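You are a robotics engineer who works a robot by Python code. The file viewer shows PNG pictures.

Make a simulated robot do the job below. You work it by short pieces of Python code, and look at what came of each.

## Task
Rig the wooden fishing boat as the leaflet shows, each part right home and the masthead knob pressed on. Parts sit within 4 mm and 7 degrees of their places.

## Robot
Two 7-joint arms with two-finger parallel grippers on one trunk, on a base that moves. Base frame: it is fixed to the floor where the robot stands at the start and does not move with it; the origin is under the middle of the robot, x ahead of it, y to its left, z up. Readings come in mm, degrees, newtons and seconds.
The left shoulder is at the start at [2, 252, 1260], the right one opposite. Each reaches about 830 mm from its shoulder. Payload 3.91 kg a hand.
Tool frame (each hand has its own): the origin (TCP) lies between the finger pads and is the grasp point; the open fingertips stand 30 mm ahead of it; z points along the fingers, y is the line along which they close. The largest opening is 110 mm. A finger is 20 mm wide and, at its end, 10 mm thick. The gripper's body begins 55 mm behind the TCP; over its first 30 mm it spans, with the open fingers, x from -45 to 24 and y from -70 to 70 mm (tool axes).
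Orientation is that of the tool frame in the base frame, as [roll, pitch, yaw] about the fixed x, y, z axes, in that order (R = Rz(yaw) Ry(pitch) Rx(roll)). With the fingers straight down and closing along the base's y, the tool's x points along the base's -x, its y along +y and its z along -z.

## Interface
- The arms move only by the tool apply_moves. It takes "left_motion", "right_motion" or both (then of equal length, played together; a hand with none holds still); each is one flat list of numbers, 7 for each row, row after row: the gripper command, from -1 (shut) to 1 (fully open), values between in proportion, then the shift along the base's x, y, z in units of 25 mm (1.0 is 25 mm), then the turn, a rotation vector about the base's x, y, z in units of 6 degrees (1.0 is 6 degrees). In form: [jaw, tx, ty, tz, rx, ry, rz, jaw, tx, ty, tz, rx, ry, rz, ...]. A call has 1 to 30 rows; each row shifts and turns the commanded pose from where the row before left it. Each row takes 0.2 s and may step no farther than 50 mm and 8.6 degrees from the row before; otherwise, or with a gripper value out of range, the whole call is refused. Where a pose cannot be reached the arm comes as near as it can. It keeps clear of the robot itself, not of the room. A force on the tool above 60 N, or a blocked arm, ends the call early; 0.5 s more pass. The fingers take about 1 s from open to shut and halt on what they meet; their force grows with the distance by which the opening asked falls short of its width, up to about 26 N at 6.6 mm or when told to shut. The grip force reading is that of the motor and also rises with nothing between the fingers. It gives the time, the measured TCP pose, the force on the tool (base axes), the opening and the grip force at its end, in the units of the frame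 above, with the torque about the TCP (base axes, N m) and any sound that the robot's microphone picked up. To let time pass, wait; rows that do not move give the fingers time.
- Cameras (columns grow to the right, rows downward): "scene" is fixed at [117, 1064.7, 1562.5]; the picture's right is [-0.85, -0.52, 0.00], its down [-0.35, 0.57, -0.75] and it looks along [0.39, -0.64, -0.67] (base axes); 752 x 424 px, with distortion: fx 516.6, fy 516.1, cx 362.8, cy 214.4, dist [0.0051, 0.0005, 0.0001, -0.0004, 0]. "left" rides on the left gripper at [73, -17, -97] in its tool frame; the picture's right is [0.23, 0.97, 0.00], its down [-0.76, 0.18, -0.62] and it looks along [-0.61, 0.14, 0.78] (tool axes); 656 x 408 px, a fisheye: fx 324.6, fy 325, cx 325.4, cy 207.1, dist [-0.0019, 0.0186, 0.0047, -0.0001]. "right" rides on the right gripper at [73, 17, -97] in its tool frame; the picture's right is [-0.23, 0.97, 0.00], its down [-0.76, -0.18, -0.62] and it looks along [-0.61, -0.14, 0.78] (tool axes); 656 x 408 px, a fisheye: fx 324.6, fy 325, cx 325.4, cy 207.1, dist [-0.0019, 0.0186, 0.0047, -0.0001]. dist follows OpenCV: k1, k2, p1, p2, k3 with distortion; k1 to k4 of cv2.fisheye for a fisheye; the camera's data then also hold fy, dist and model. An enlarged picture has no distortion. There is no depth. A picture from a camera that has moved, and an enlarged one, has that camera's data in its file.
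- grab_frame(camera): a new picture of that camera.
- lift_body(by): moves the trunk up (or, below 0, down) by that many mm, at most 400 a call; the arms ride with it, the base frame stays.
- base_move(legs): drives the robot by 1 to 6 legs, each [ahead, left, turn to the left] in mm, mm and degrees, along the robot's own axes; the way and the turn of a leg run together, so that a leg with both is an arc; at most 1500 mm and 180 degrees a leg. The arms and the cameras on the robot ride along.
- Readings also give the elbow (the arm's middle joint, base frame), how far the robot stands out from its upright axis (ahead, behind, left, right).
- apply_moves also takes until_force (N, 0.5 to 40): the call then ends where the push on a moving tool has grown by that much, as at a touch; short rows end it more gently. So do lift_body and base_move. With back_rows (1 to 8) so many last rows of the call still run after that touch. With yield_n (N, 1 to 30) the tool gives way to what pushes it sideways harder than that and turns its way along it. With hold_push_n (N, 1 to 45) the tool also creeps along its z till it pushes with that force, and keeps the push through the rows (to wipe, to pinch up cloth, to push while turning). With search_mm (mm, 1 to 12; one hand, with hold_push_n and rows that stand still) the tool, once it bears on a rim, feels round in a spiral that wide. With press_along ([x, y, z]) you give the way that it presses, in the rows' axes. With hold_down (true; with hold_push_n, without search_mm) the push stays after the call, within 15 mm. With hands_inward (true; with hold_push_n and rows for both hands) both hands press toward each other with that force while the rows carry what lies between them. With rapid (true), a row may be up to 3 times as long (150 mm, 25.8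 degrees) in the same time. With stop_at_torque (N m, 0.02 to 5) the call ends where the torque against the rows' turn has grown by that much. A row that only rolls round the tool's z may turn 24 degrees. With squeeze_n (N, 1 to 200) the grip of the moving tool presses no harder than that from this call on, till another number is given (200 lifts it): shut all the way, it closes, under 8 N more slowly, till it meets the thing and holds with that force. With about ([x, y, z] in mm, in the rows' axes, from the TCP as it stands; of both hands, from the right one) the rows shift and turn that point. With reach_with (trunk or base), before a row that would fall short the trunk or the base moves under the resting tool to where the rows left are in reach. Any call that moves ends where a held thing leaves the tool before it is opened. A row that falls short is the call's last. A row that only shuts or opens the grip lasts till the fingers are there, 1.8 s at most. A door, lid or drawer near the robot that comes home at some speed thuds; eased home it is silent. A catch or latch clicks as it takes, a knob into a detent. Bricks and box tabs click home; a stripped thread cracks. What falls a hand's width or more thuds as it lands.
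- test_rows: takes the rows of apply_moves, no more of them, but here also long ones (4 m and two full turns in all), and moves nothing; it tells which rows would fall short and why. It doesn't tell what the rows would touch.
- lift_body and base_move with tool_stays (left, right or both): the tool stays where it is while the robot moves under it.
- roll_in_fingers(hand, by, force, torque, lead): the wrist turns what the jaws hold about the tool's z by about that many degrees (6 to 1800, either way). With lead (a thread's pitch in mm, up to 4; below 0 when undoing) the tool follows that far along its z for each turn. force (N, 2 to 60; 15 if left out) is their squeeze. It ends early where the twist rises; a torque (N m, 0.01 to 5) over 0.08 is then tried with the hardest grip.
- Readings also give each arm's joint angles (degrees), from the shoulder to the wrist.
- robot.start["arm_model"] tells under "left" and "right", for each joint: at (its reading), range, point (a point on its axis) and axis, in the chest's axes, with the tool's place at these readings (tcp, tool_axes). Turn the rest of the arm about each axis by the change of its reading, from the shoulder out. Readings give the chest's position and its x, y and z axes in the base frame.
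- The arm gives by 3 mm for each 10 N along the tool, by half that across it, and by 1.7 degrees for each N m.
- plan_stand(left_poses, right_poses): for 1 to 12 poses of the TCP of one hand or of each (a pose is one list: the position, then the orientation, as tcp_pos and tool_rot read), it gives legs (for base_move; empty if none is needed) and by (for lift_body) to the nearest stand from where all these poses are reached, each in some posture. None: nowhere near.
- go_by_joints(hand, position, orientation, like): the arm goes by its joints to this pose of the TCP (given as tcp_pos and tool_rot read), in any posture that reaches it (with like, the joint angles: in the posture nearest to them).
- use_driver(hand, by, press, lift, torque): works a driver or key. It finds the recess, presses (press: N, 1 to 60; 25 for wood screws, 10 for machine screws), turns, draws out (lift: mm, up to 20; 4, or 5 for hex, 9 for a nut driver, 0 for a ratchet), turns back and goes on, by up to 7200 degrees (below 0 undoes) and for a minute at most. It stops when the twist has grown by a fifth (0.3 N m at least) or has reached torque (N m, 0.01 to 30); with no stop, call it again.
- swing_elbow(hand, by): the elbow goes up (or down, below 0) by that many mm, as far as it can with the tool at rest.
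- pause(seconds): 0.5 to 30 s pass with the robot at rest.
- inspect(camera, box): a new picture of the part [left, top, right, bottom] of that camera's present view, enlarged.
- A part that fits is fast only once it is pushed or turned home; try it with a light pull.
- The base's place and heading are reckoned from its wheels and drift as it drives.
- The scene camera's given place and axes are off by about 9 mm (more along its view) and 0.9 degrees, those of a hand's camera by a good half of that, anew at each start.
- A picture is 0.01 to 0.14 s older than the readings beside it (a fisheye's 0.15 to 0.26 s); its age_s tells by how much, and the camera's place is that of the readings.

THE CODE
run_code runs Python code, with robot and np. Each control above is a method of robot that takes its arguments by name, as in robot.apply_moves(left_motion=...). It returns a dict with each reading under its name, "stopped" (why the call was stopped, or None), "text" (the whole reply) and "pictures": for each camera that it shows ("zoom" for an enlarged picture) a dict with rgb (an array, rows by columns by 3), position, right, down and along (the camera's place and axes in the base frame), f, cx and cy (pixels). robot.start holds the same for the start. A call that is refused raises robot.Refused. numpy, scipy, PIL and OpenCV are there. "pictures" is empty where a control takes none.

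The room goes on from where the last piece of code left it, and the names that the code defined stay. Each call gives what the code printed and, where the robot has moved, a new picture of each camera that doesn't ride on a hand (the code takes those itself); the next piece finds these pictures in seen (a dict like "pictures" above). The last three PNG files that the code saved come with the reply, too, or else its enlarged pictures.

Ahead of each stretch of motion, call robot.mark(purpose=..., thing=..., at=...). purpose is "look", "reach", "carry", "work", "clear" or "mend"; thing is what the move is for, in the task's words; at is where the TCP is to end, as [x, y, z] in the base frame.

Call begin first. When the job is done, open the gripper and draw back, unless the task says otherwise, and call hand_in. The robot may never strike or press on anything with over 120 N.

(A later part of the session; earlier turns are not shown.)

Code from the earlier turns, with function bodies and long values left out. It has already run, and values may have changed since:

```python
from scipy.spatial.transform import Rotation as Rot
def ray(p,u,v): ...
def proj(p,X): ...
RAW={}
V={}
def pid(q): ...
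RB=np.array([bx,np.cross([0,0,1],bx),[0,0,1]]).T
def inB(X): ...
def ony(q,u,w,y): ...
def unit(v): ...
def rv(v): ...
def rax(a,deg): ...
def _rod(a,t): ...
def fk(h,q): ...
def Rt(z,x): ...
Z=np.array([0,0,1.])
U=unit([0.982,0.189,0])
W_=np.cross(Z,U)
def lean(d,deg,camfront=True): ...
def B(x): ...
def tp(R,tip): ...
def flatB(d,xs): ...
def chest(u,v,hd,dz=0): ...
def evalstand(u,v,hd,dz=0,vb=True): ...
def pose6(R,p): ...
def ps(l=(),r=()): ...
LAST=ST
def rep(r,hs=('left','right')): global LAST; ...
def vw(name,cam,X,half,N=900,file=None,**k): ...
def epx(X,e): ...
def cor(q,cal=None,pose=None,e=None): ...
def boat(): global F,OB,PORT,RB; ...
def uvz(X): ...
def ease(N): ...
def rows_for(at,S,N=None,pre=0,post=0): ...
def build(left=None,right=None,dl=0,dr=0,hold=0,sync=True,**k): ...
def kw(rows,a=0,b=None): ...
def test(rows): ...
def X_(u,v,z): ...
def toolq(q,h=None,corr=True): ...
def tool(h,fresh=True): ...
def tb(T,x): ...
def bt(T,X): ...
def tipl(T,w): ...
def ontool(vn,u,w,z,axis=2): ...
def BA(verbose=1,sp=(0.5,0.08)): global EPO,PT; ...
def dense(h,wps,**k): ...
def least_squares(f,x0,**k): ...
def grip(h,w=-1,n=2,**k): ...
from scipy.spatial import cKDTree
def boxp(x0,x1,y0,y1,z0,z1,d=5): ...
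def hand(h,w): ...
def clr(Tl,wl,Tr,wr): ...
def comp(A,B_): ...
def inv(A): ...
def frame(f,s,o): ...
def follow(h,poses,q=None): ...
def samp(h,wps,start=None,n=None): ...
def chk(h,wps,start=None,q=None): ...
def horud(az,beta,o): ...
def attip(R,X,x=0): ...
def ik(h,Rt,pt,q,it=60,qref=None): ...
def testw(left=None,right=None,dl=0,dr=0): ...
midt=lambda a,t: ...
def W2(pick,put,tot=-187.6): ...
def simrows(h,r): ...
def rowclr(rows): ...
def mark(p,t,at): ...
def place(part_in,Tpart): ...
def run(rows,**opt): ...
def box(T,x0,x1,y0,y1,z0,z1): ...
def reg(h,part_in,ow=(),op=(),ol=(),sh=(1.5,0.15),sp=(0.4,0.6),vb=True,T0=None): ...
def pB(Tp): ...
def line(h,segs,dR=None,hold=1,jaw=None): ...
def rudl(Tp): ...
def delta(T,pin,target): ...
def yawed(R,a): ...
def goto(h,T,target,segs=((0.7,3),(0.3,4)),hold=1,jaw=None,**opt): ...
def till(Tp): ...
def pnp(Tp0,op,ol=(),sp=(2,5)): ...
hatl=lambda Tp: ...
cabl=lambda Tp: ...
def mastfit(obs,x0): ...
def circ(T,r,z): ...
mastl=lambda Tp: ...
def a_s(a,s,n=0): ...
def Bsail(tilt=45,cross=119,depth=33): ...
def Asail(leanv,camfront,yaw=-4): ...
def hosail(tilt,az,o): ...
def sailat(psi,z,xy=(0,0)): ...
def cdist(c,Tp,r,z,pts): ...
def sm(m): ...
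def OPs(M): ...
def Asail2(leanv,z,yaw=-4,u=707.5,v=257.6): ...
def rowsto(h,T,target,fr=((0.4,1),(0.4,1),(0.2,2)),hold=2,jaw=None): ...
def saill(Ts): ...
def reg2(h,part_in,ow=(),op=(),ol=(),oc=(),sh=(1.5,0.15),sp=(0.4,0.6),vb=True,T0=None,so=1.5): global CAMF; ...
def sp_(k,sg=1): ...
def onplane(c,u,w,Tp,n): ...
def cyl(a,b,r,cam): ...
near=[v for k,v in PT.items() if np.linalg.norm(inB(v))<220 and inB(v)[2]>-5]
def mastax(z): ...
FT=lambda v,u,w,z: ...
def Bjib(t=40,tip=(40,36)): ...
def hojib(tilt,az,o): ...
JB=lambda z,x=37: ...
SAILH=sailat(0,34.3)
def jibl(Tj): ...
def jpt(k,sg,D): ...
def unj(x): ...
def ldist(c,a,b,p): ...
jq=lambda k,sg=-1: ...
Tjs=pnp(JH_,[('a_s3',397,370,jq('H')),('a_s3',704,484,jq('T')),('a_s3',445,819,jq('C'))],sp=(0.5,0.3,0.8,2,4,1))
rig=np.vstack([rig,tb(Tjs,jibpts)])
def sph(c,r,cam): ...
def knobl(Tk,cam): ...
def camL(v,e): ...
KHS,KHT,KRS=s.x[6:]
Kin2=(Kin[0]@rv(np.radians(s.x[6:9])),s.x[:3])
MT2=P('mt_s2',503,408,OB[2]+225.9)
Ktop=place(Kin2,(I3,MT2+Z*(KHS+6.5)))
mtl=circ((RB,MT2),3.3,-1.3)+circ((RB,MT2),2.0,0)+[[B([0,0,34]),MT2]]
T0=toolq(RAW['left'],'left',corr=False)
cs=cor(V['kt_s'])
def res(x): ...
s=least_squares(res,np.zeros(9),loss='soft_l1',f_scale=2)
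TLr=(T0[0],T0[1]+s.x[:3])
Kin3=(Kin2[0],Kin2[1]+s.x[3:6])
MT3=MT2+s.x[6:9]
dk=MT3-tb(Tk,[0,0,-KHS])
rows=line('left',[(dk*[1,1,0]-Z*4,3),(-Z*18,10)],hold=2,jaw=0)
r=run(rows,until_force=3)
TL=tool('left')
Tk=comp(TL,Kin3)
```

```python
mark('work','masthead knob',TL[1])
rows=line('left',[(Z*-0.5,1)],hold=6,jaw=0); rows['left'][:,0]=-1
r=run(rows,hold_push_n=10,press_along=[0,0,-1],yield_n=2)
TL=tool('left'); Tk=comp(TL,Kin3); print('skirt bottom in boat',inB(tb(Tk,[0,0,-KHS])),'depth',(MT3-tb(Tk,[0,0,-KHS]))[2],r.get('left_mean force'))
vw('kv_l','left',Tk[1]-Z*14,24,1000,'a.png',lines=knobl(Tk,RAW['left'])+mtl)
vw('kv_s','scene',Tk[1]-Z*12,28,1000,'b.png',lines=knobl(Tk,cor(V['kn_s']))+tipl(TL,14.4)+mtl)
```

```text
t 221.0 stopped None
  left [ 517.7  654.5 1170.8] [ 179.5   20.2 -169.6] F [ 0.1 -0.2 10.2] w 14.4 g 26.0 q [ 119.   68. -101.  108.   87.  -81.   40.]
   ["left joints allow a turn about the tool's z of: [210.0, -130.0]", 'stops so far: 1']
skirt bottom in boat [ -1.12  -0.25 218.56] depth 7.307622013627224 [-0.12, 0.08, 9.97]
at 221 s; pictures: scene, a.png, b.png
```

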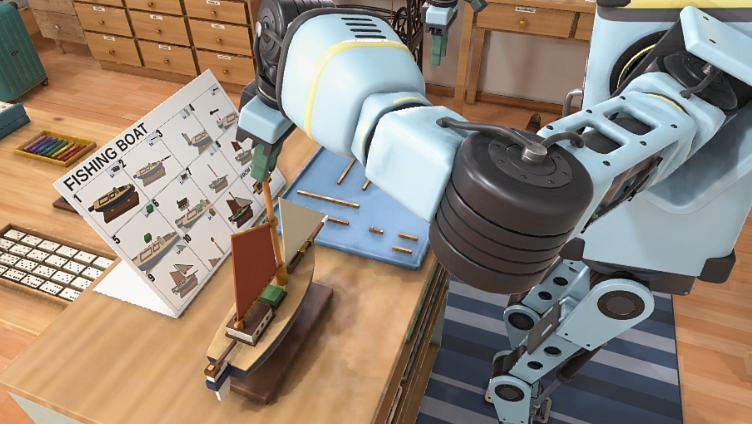

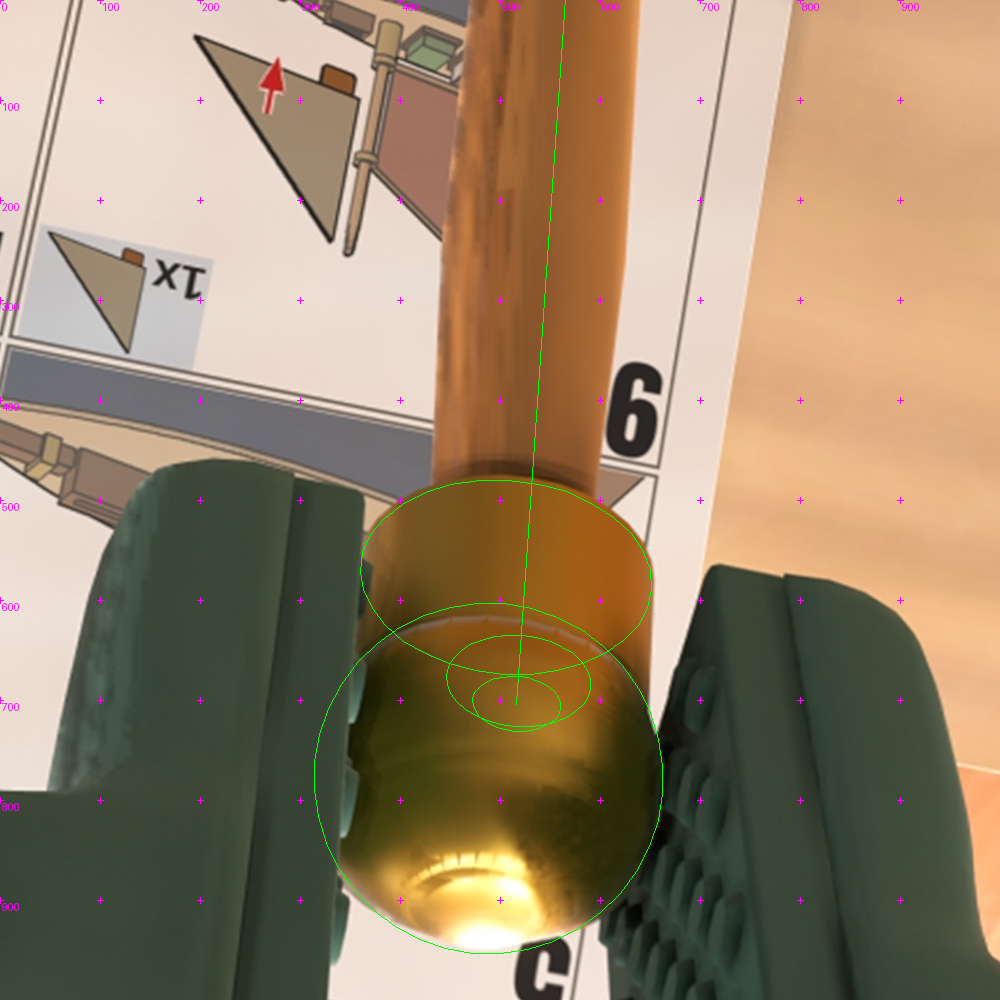

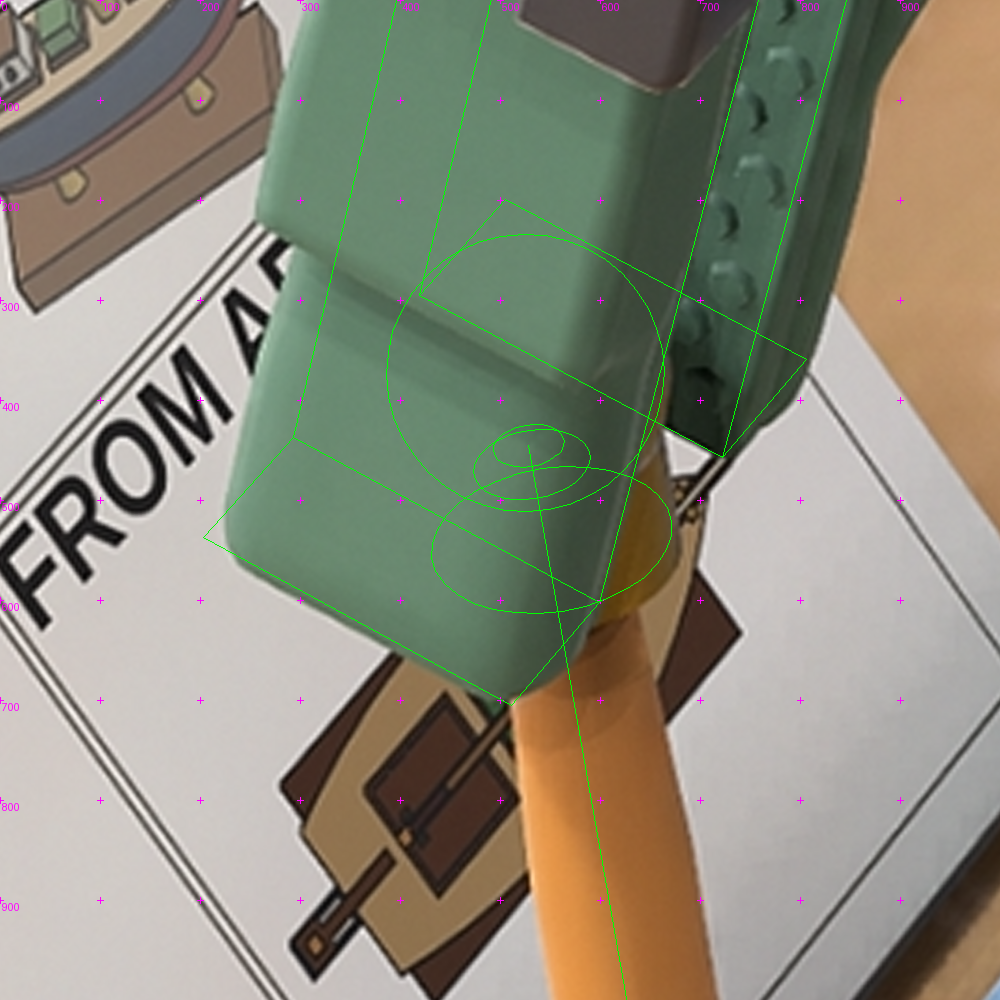

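```python
z0=LAST['left_tcp_pos'][2]
rows=line('left',[(Z*4.2,3)],hold=2,jaw=0); rows['left'][:,0]=-1
r=run(rows,until_force=20)
print('rise',r['left_tcp_pos'][2]-z0,r.get('left_mean force'))
TL=tool('left'); Tk=comp(TL,Kin3)
vw('kw_l','left',Tk[1]-Z*14,24,1000,'a.png',lines=knobl(Tk,RAW['left'])+mtl)
vw('kw_s','scene',Tk[1]-Z*12,28,1000,'b.png',lines=knobl(Tk,cor(V['kn_s']))+tipl(TL,14.4)+mtl)
```

```text
t 222.2 stopped None
  left [ 517.8  655.4 1170.7] [ 179.7   20.  -169.5] F [0.6 0.4 2.4] w 14.4 g 26.0 q [ 119.   68. -101.  108.   87.  -81.   40.]
   ["left joints allow a turn about the tool's z of: [210.0, -130.0]", 'stops so far: 1']
rise -0.09999999999990905 [0.15, -0.02, 2.09]
at 222 s; pictures: scene, a.png, b.png
```

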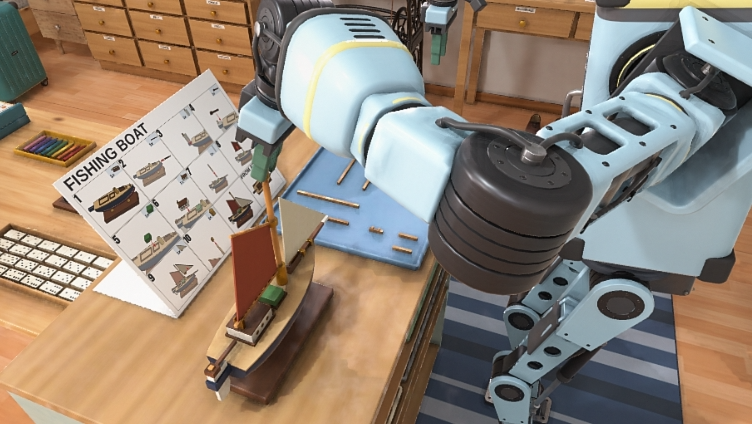

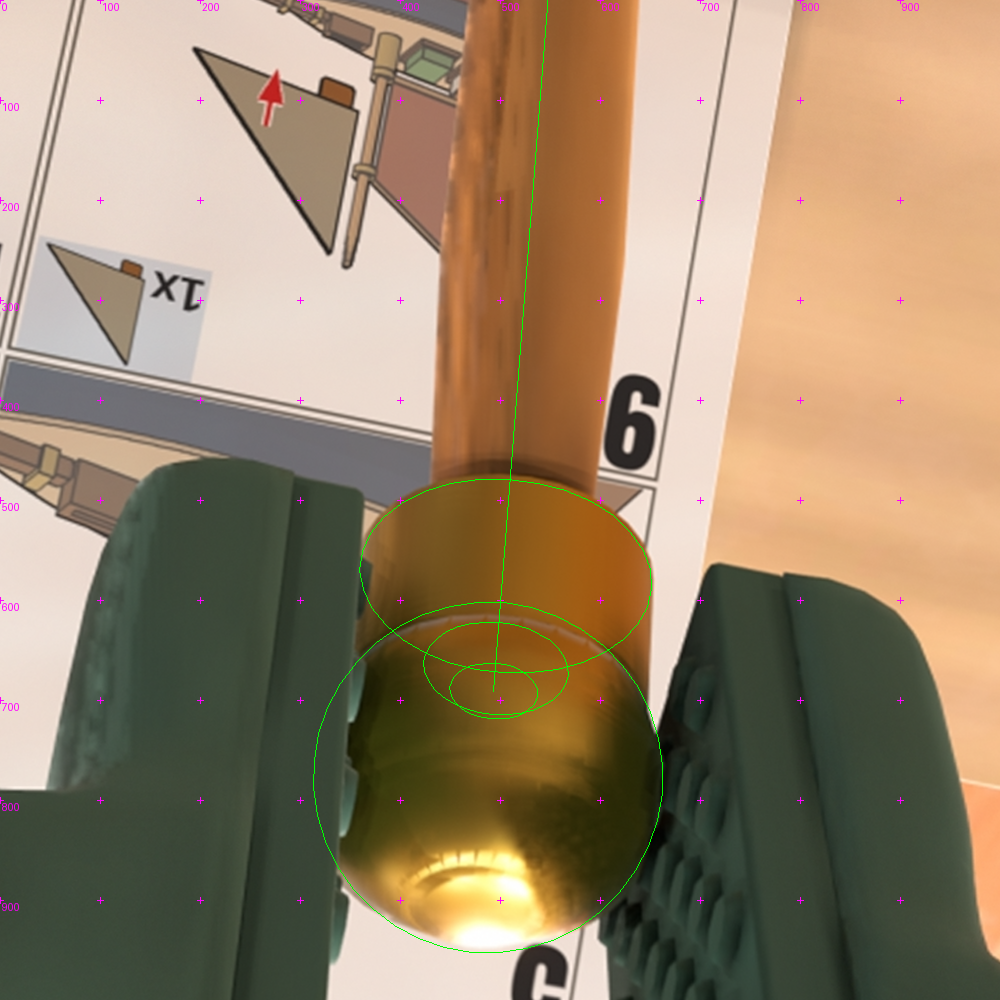

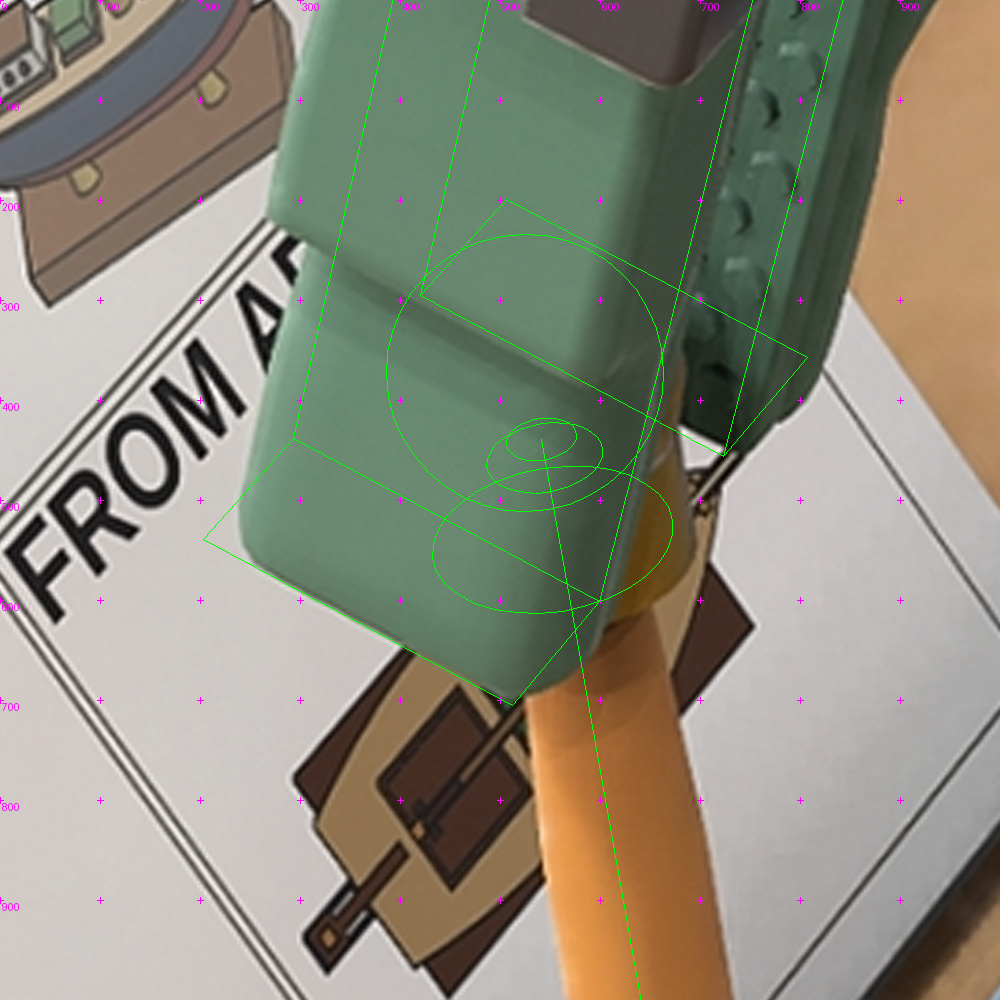

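```python
rows=line('left',[(Z*2.8,2)],hold=2,jaw=0); rows['left'][:,0]=-1
r=run(rows)
print('rise',r['left_tcp_pos'][2]-z0,r.get('left_mean force'))
TL=tool('left'); Tk2=comp(TL,Kin3)
vw('kx_l','left',Tk2[1]-Z*14,24,1000,'a.png',lines=knobl(Tk2,RAW['left'])+mtl)
vw('kx_s','scene',Tk[1]-Z*12,28,1000,'b.png',lines=knobl(Tk,cor(V['kn_s']))+mtl)
```

```text
t 223.1 stopped None
  left [ 517.   656.8 1173.5] [ 179.8   19.9 -169.5] F [ 0.5  0.4 -0.6] w 14.4 g 25.7 q [ 119.   68. -101.  108.   88.  -82.   40.]
   ["left joints allow a turn about the tool's z of: [210.0, -130.0]", 'stops so far: 1']
rise 2.7000000000000455 [0.12, -0.23, -0.38]
at 223 s; pictures: scene, a.png, b.png
```

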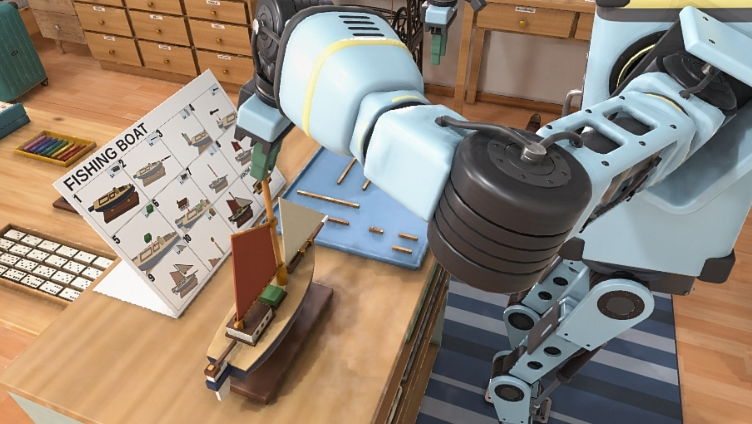

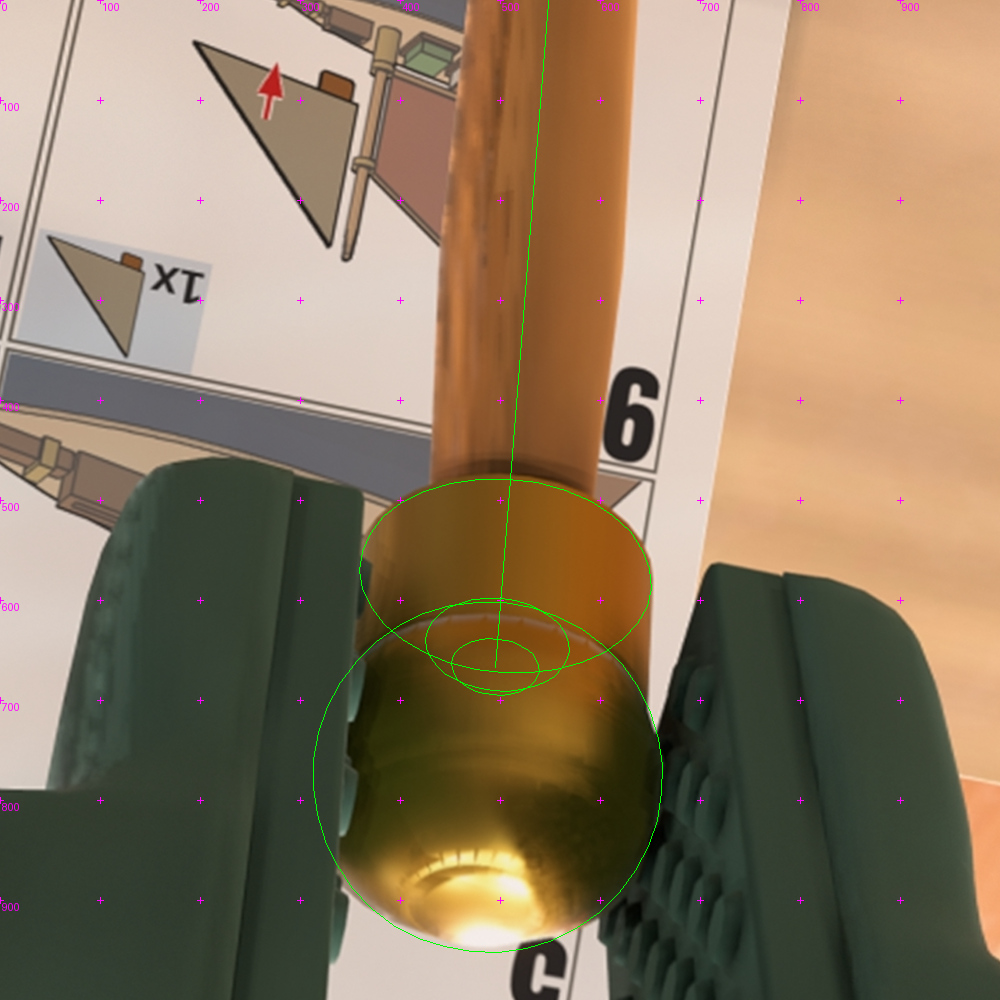

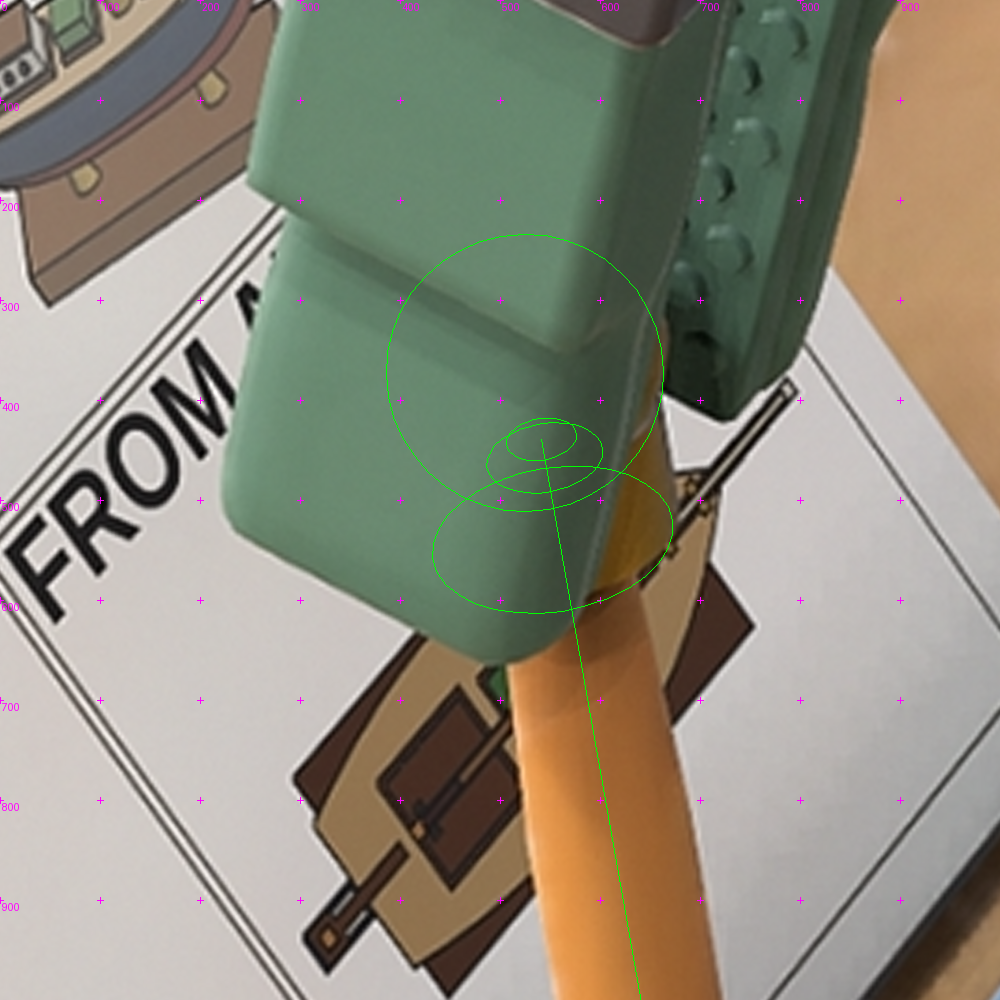

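```python
rows=line('left',[(Z*-3.2,2)],hold=4,jaw=0); rows['left'][:,0]=-1
r=run(rows,hold_push_n=4,press_along=[0,0,-1],yield_n=2)
print('rise',r['left_tcp_pos'][2]-z0,r.get('left_mean force'))
TL=tool('left')
vw('ky_s','scene',Tk[1]-Z*12,28,1000,'a.png',lines=knobl(Tk,cor(V['kn_s']))+mtl)
zt=TL[0][:,2]
Lf=(lean(U,12,False),X_(500,330,1130))
rows=build(left=[(TL[0],TL[1]-zt*45,30,24),(TL[0],TL[1]-zt*45-U*70-W_*50,30),(Lf[0],Lf[1],30)],hold=1)
rows['left'][:,0]=30/55-1
rows['left']=np.vstack([[30/55-1,0,0,0,0,0,0]]*2+[rows['left']])
test(rows); S=rowclr(rows)
rig2=np.vstack([rig,[B([-1.5,0,z]) for z in (228,232,237)]])
print('left-rig',[round(cKDTree(tb(s[:2],hand('left',s[2]))).query(rig2)[0].min()) for s in S['left']])
print([np.round(uvz(s[1])).tolist() for s in S['left']])
```

```text
t 224.5 stopped None
  left [ 517.6  655.8 1171. ] [ 179.7   20.3 -169.4] F [0.2 0.  4.4] w 14.4 g 26.1 q [ 118.   68. -101.  108.   87.  -81.   40.]
   ["left joints allow a turn about the tool's z of: [210.0, -130.0]", 'stops so far: 1']
rise 0.20000000000004547 [0.16, 0.29, 5.75]
14 rows: every row is in reach
hand clearance [531, 531, 531, 531, 520, 504, 478, 448, 415, 381, 347, 322, 314, 314]
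left-rig [14, 14, 14, 21, 36, 56, 79, 105, 133, 144, 162, 179, 183, 183]
[[632.0, 547.0, 1172.0], [632.0, 547.0, 1172.0], [629.0, 547.0, 1179.0], [619.0, 544.0, 1197.0], [599.0, 533.0, 1208.0], [576.0, 515.0, 1212.0], [554.0, 490.0, 1206.0], [537.0, 460.0, 1195.0], [527.0, 428.0, 1180.0], [518.0, 395.0, 1163.0], [509.0, 363.0, 1147.0], [502.0, 338.0, 1134.0], [500.0, 330.0, 1130.0], [500.0, 330.0, 1130.0]]
at 225 s; pictures: scene, a.png
```

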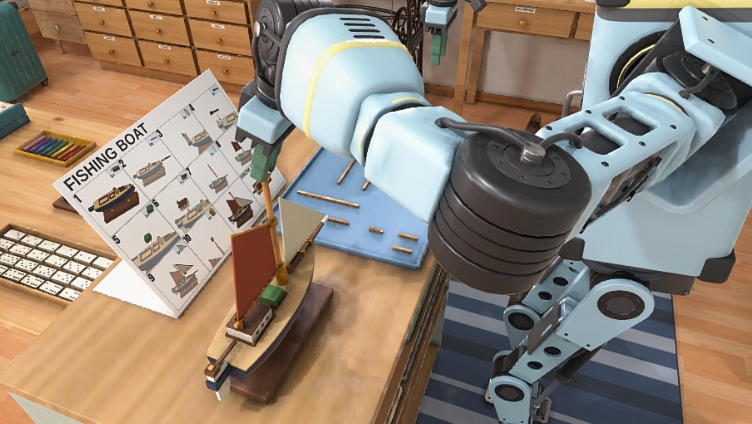

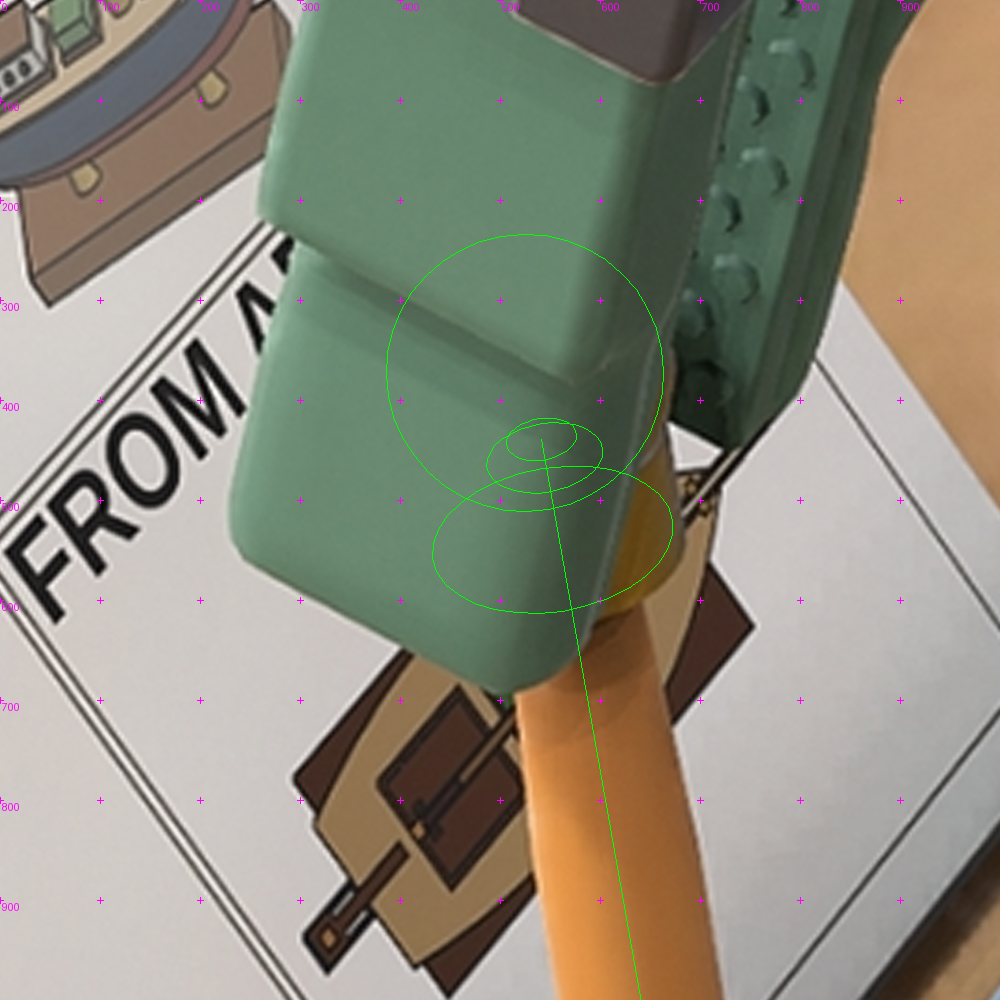

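```python
Lf=(lean(U,12,False),X_(505,470,1185))
rows=build(left=[(TL[0],TL[1]-zt*50,32,24),(Lf[0],Lf[1],32)],hold=2)
rows['left'][:,0]=32/55-1
rows['left']=np.vstack([[32/55-1,0,0,0,0,0,0]]*2+[rows['left']])
test(rows); S=rowclr(rows)
dr_=[round(cKDTree(tb(s[:2],hand('left',s[2]))).query(rig2)[0].min()) for s in S['left']]; print('left-rig',dr_)
assert min(dr_)>=13
mark('clear','masthead knob',Lf[1])
r=run(rows)
vw('f_s','scene',B([-20,0,90]),200,1100,'a.png')
vw('f_l','left',B([-20,0,70]),230,1200,'b.png')
vw('f_s2','scene',MT3-Z*4,22,900,'c.png',lines=mtl)
```

```text
12 rows: every row is in reach
hand clearance [531, 531, 531, 532, 525, 514, 496, 477, 462, 457, 457, 457]
left-rig [14, 14, 15, 22, 30, 45, 67, 97, 122, 130, 130, 130]
t 227.4 stopped None
  left [ 408.2  557.2 1182.3] [-179.8   11.8 -169.2] F [0.3 0.6 0.1] w 32.1 g 0.1 q [124.  71. -98. 131.  98. -92.  61.]
   ["left joints allow a turn about the tool's z of: [230.0, -110.0]", 'stops so far: 1']
at 227 s; pictures: scene, a.png, b.png, c.png
```

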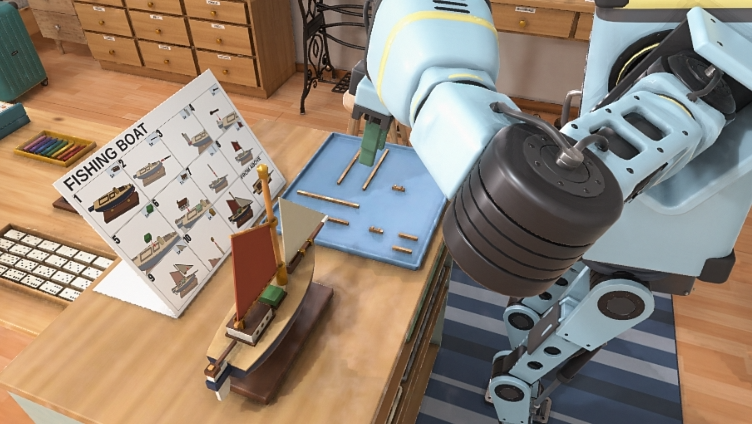

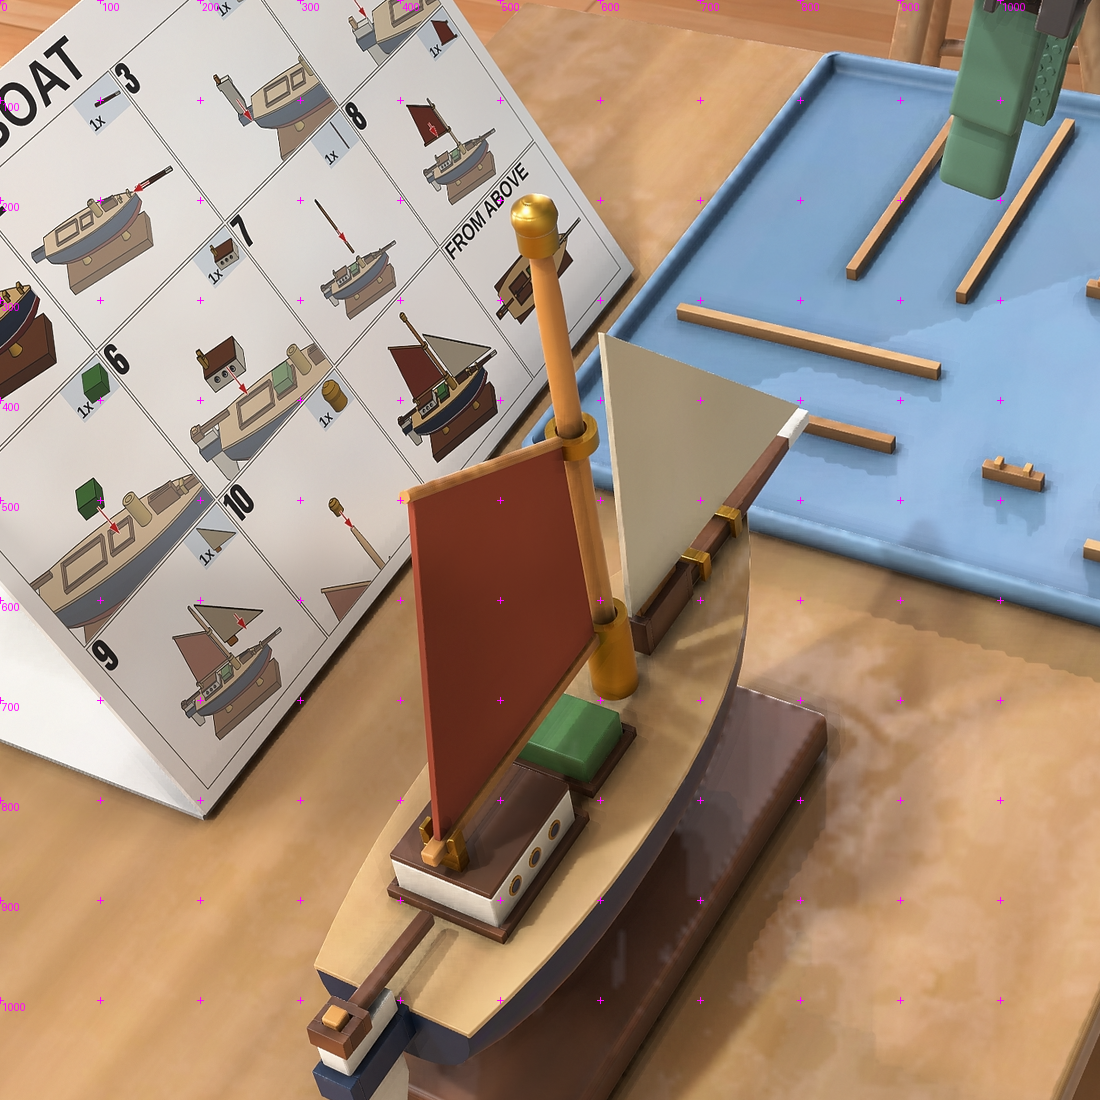

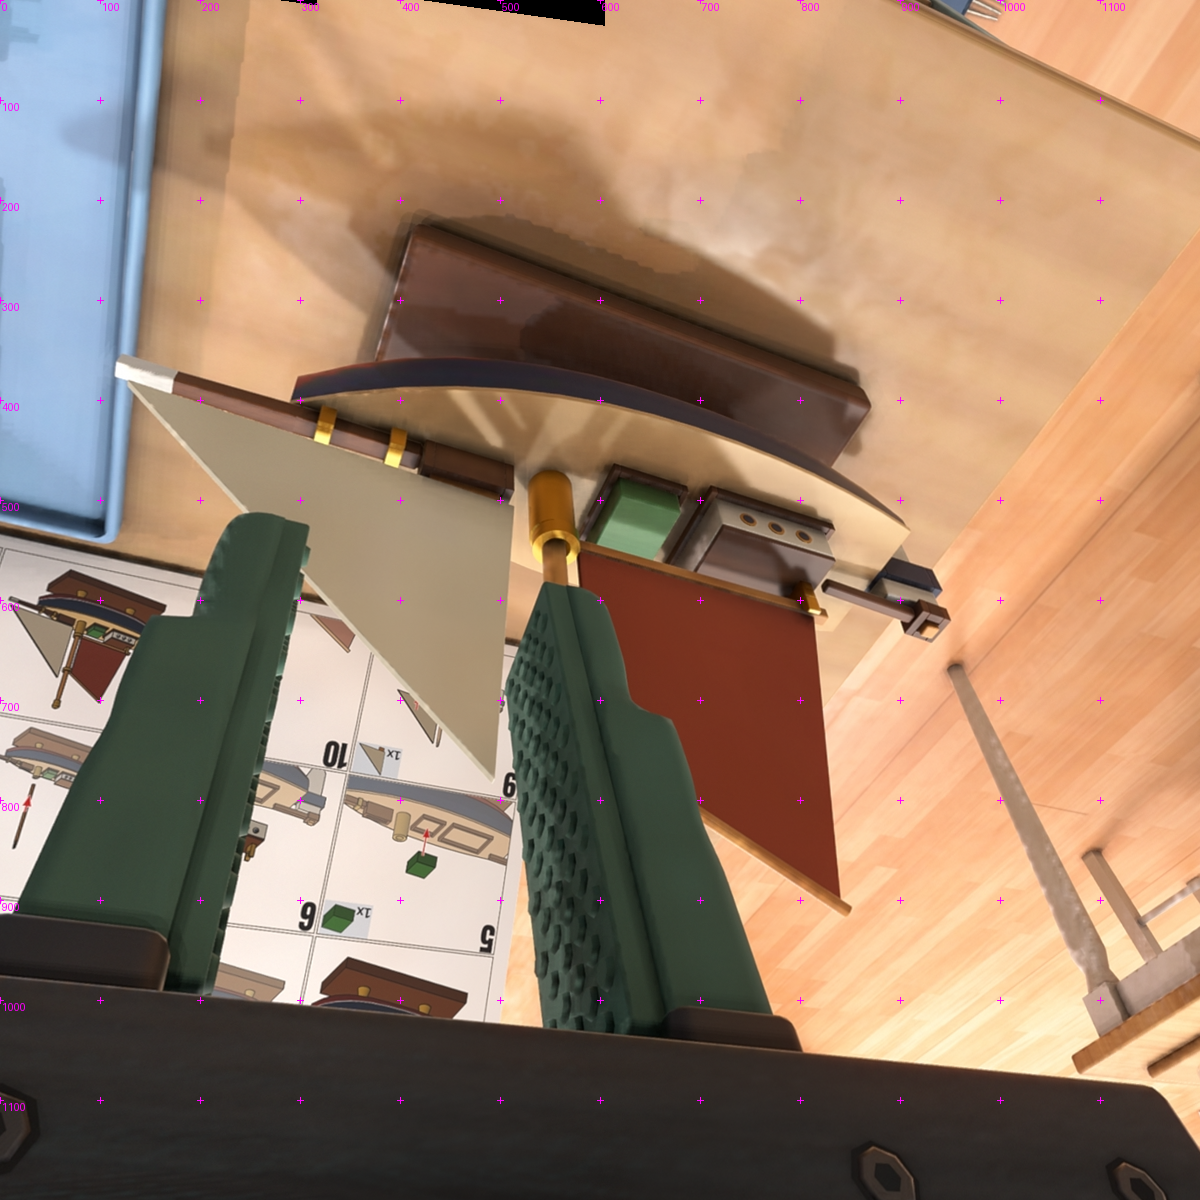

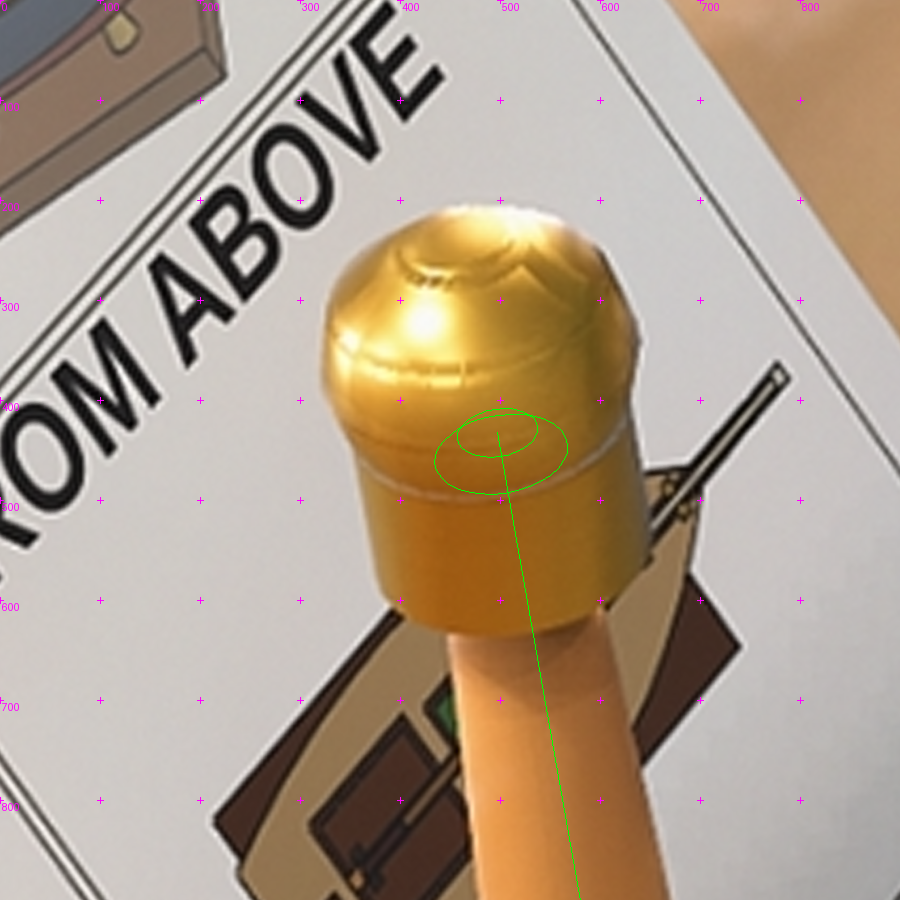

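```python
vw('g_l','left',B([80,0,45]),110,1100,'a.png',lines=jibl(Tjs),pts=near)
vw('g_l2','left',B([-115,0,25]),100,1100,'b.png',lines=saill(SAILH),pts=near)
q=V['f_s']; o,d=ray(cor(q),447,385)
vw('g_leaf','scene',o+d*900,50,900,'c.png')
```

```text
at 227 s; pictures: a.png, b.png, c.png
```

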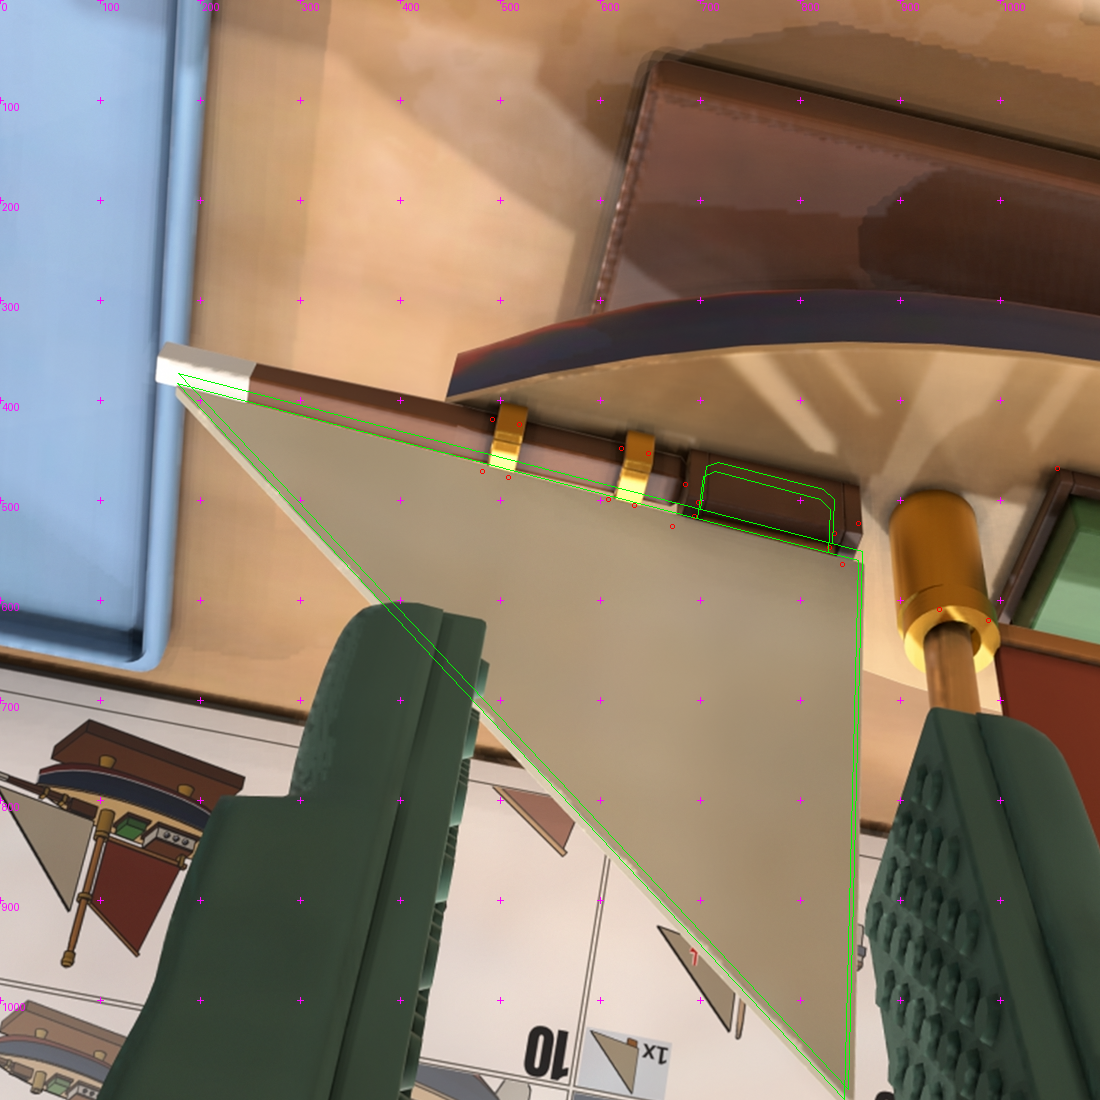

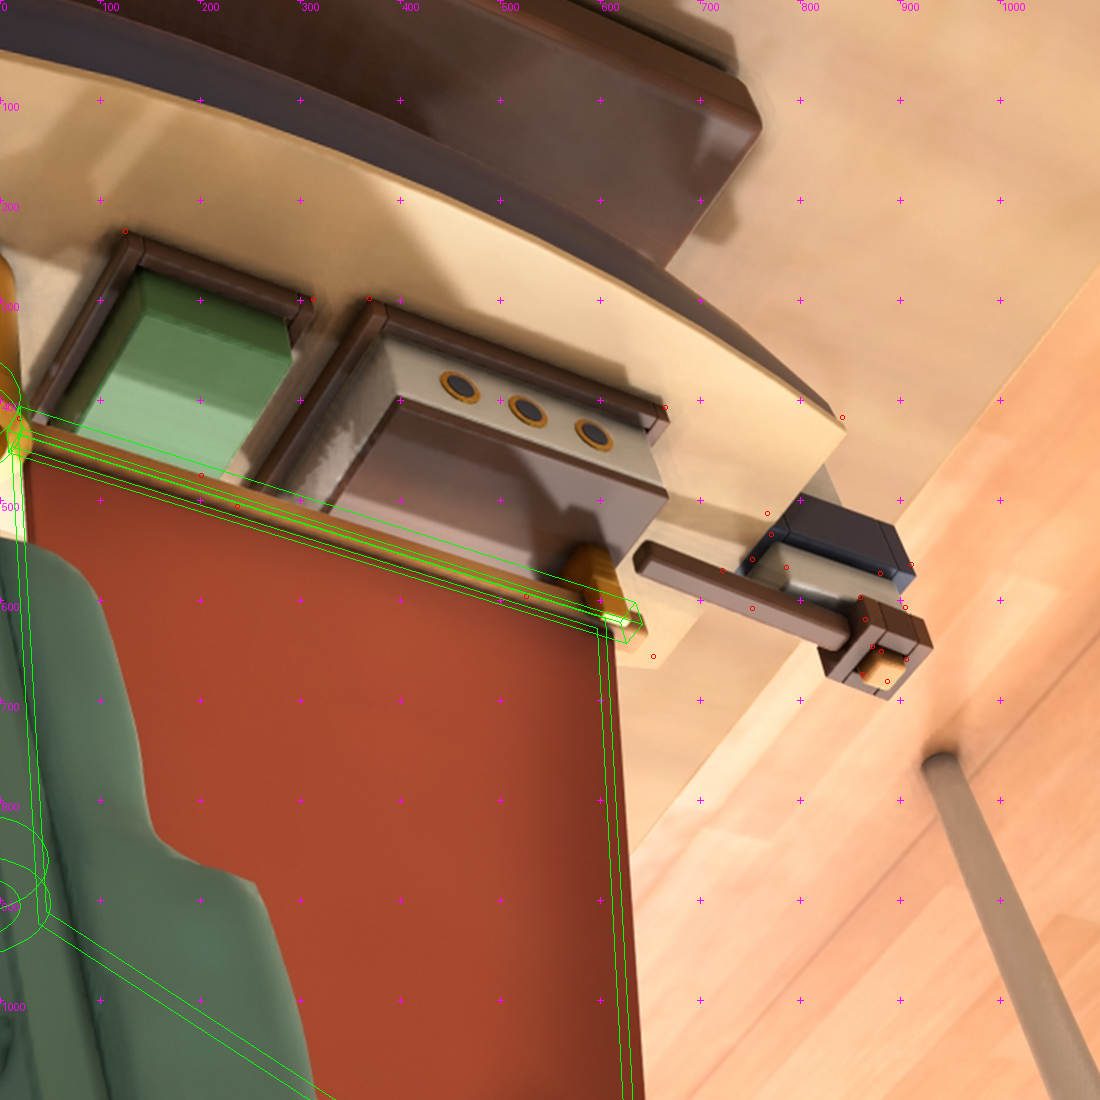

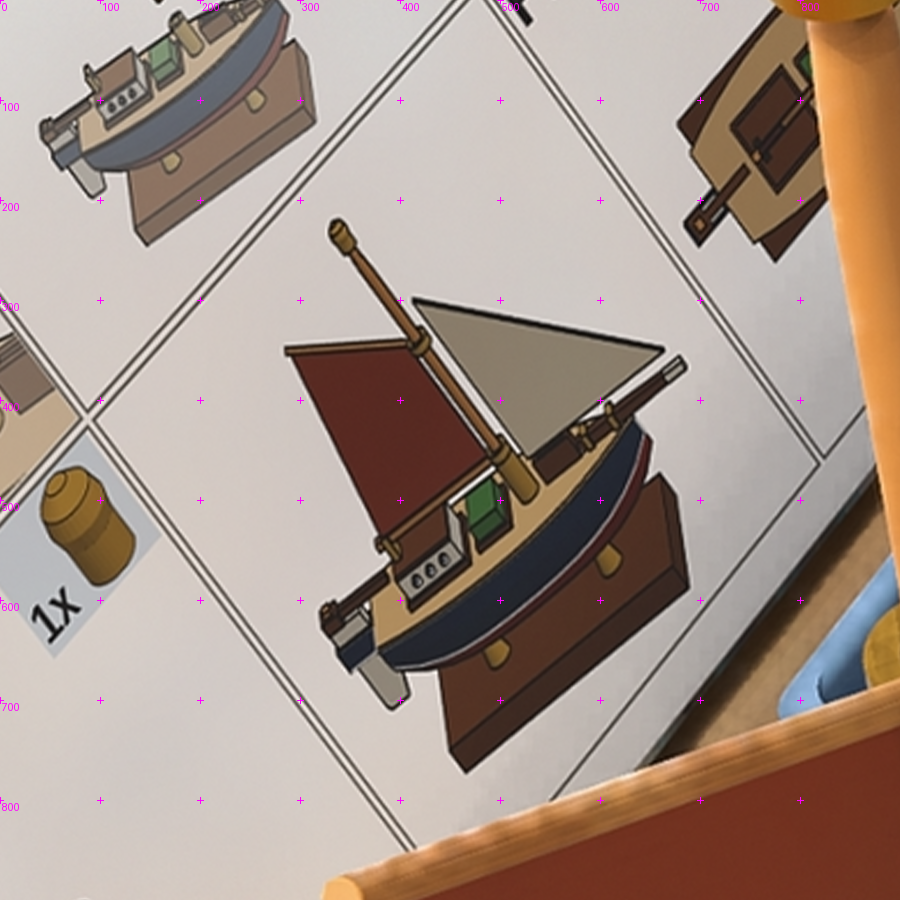

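Request:
hand_in()

```text
Handed in.
```

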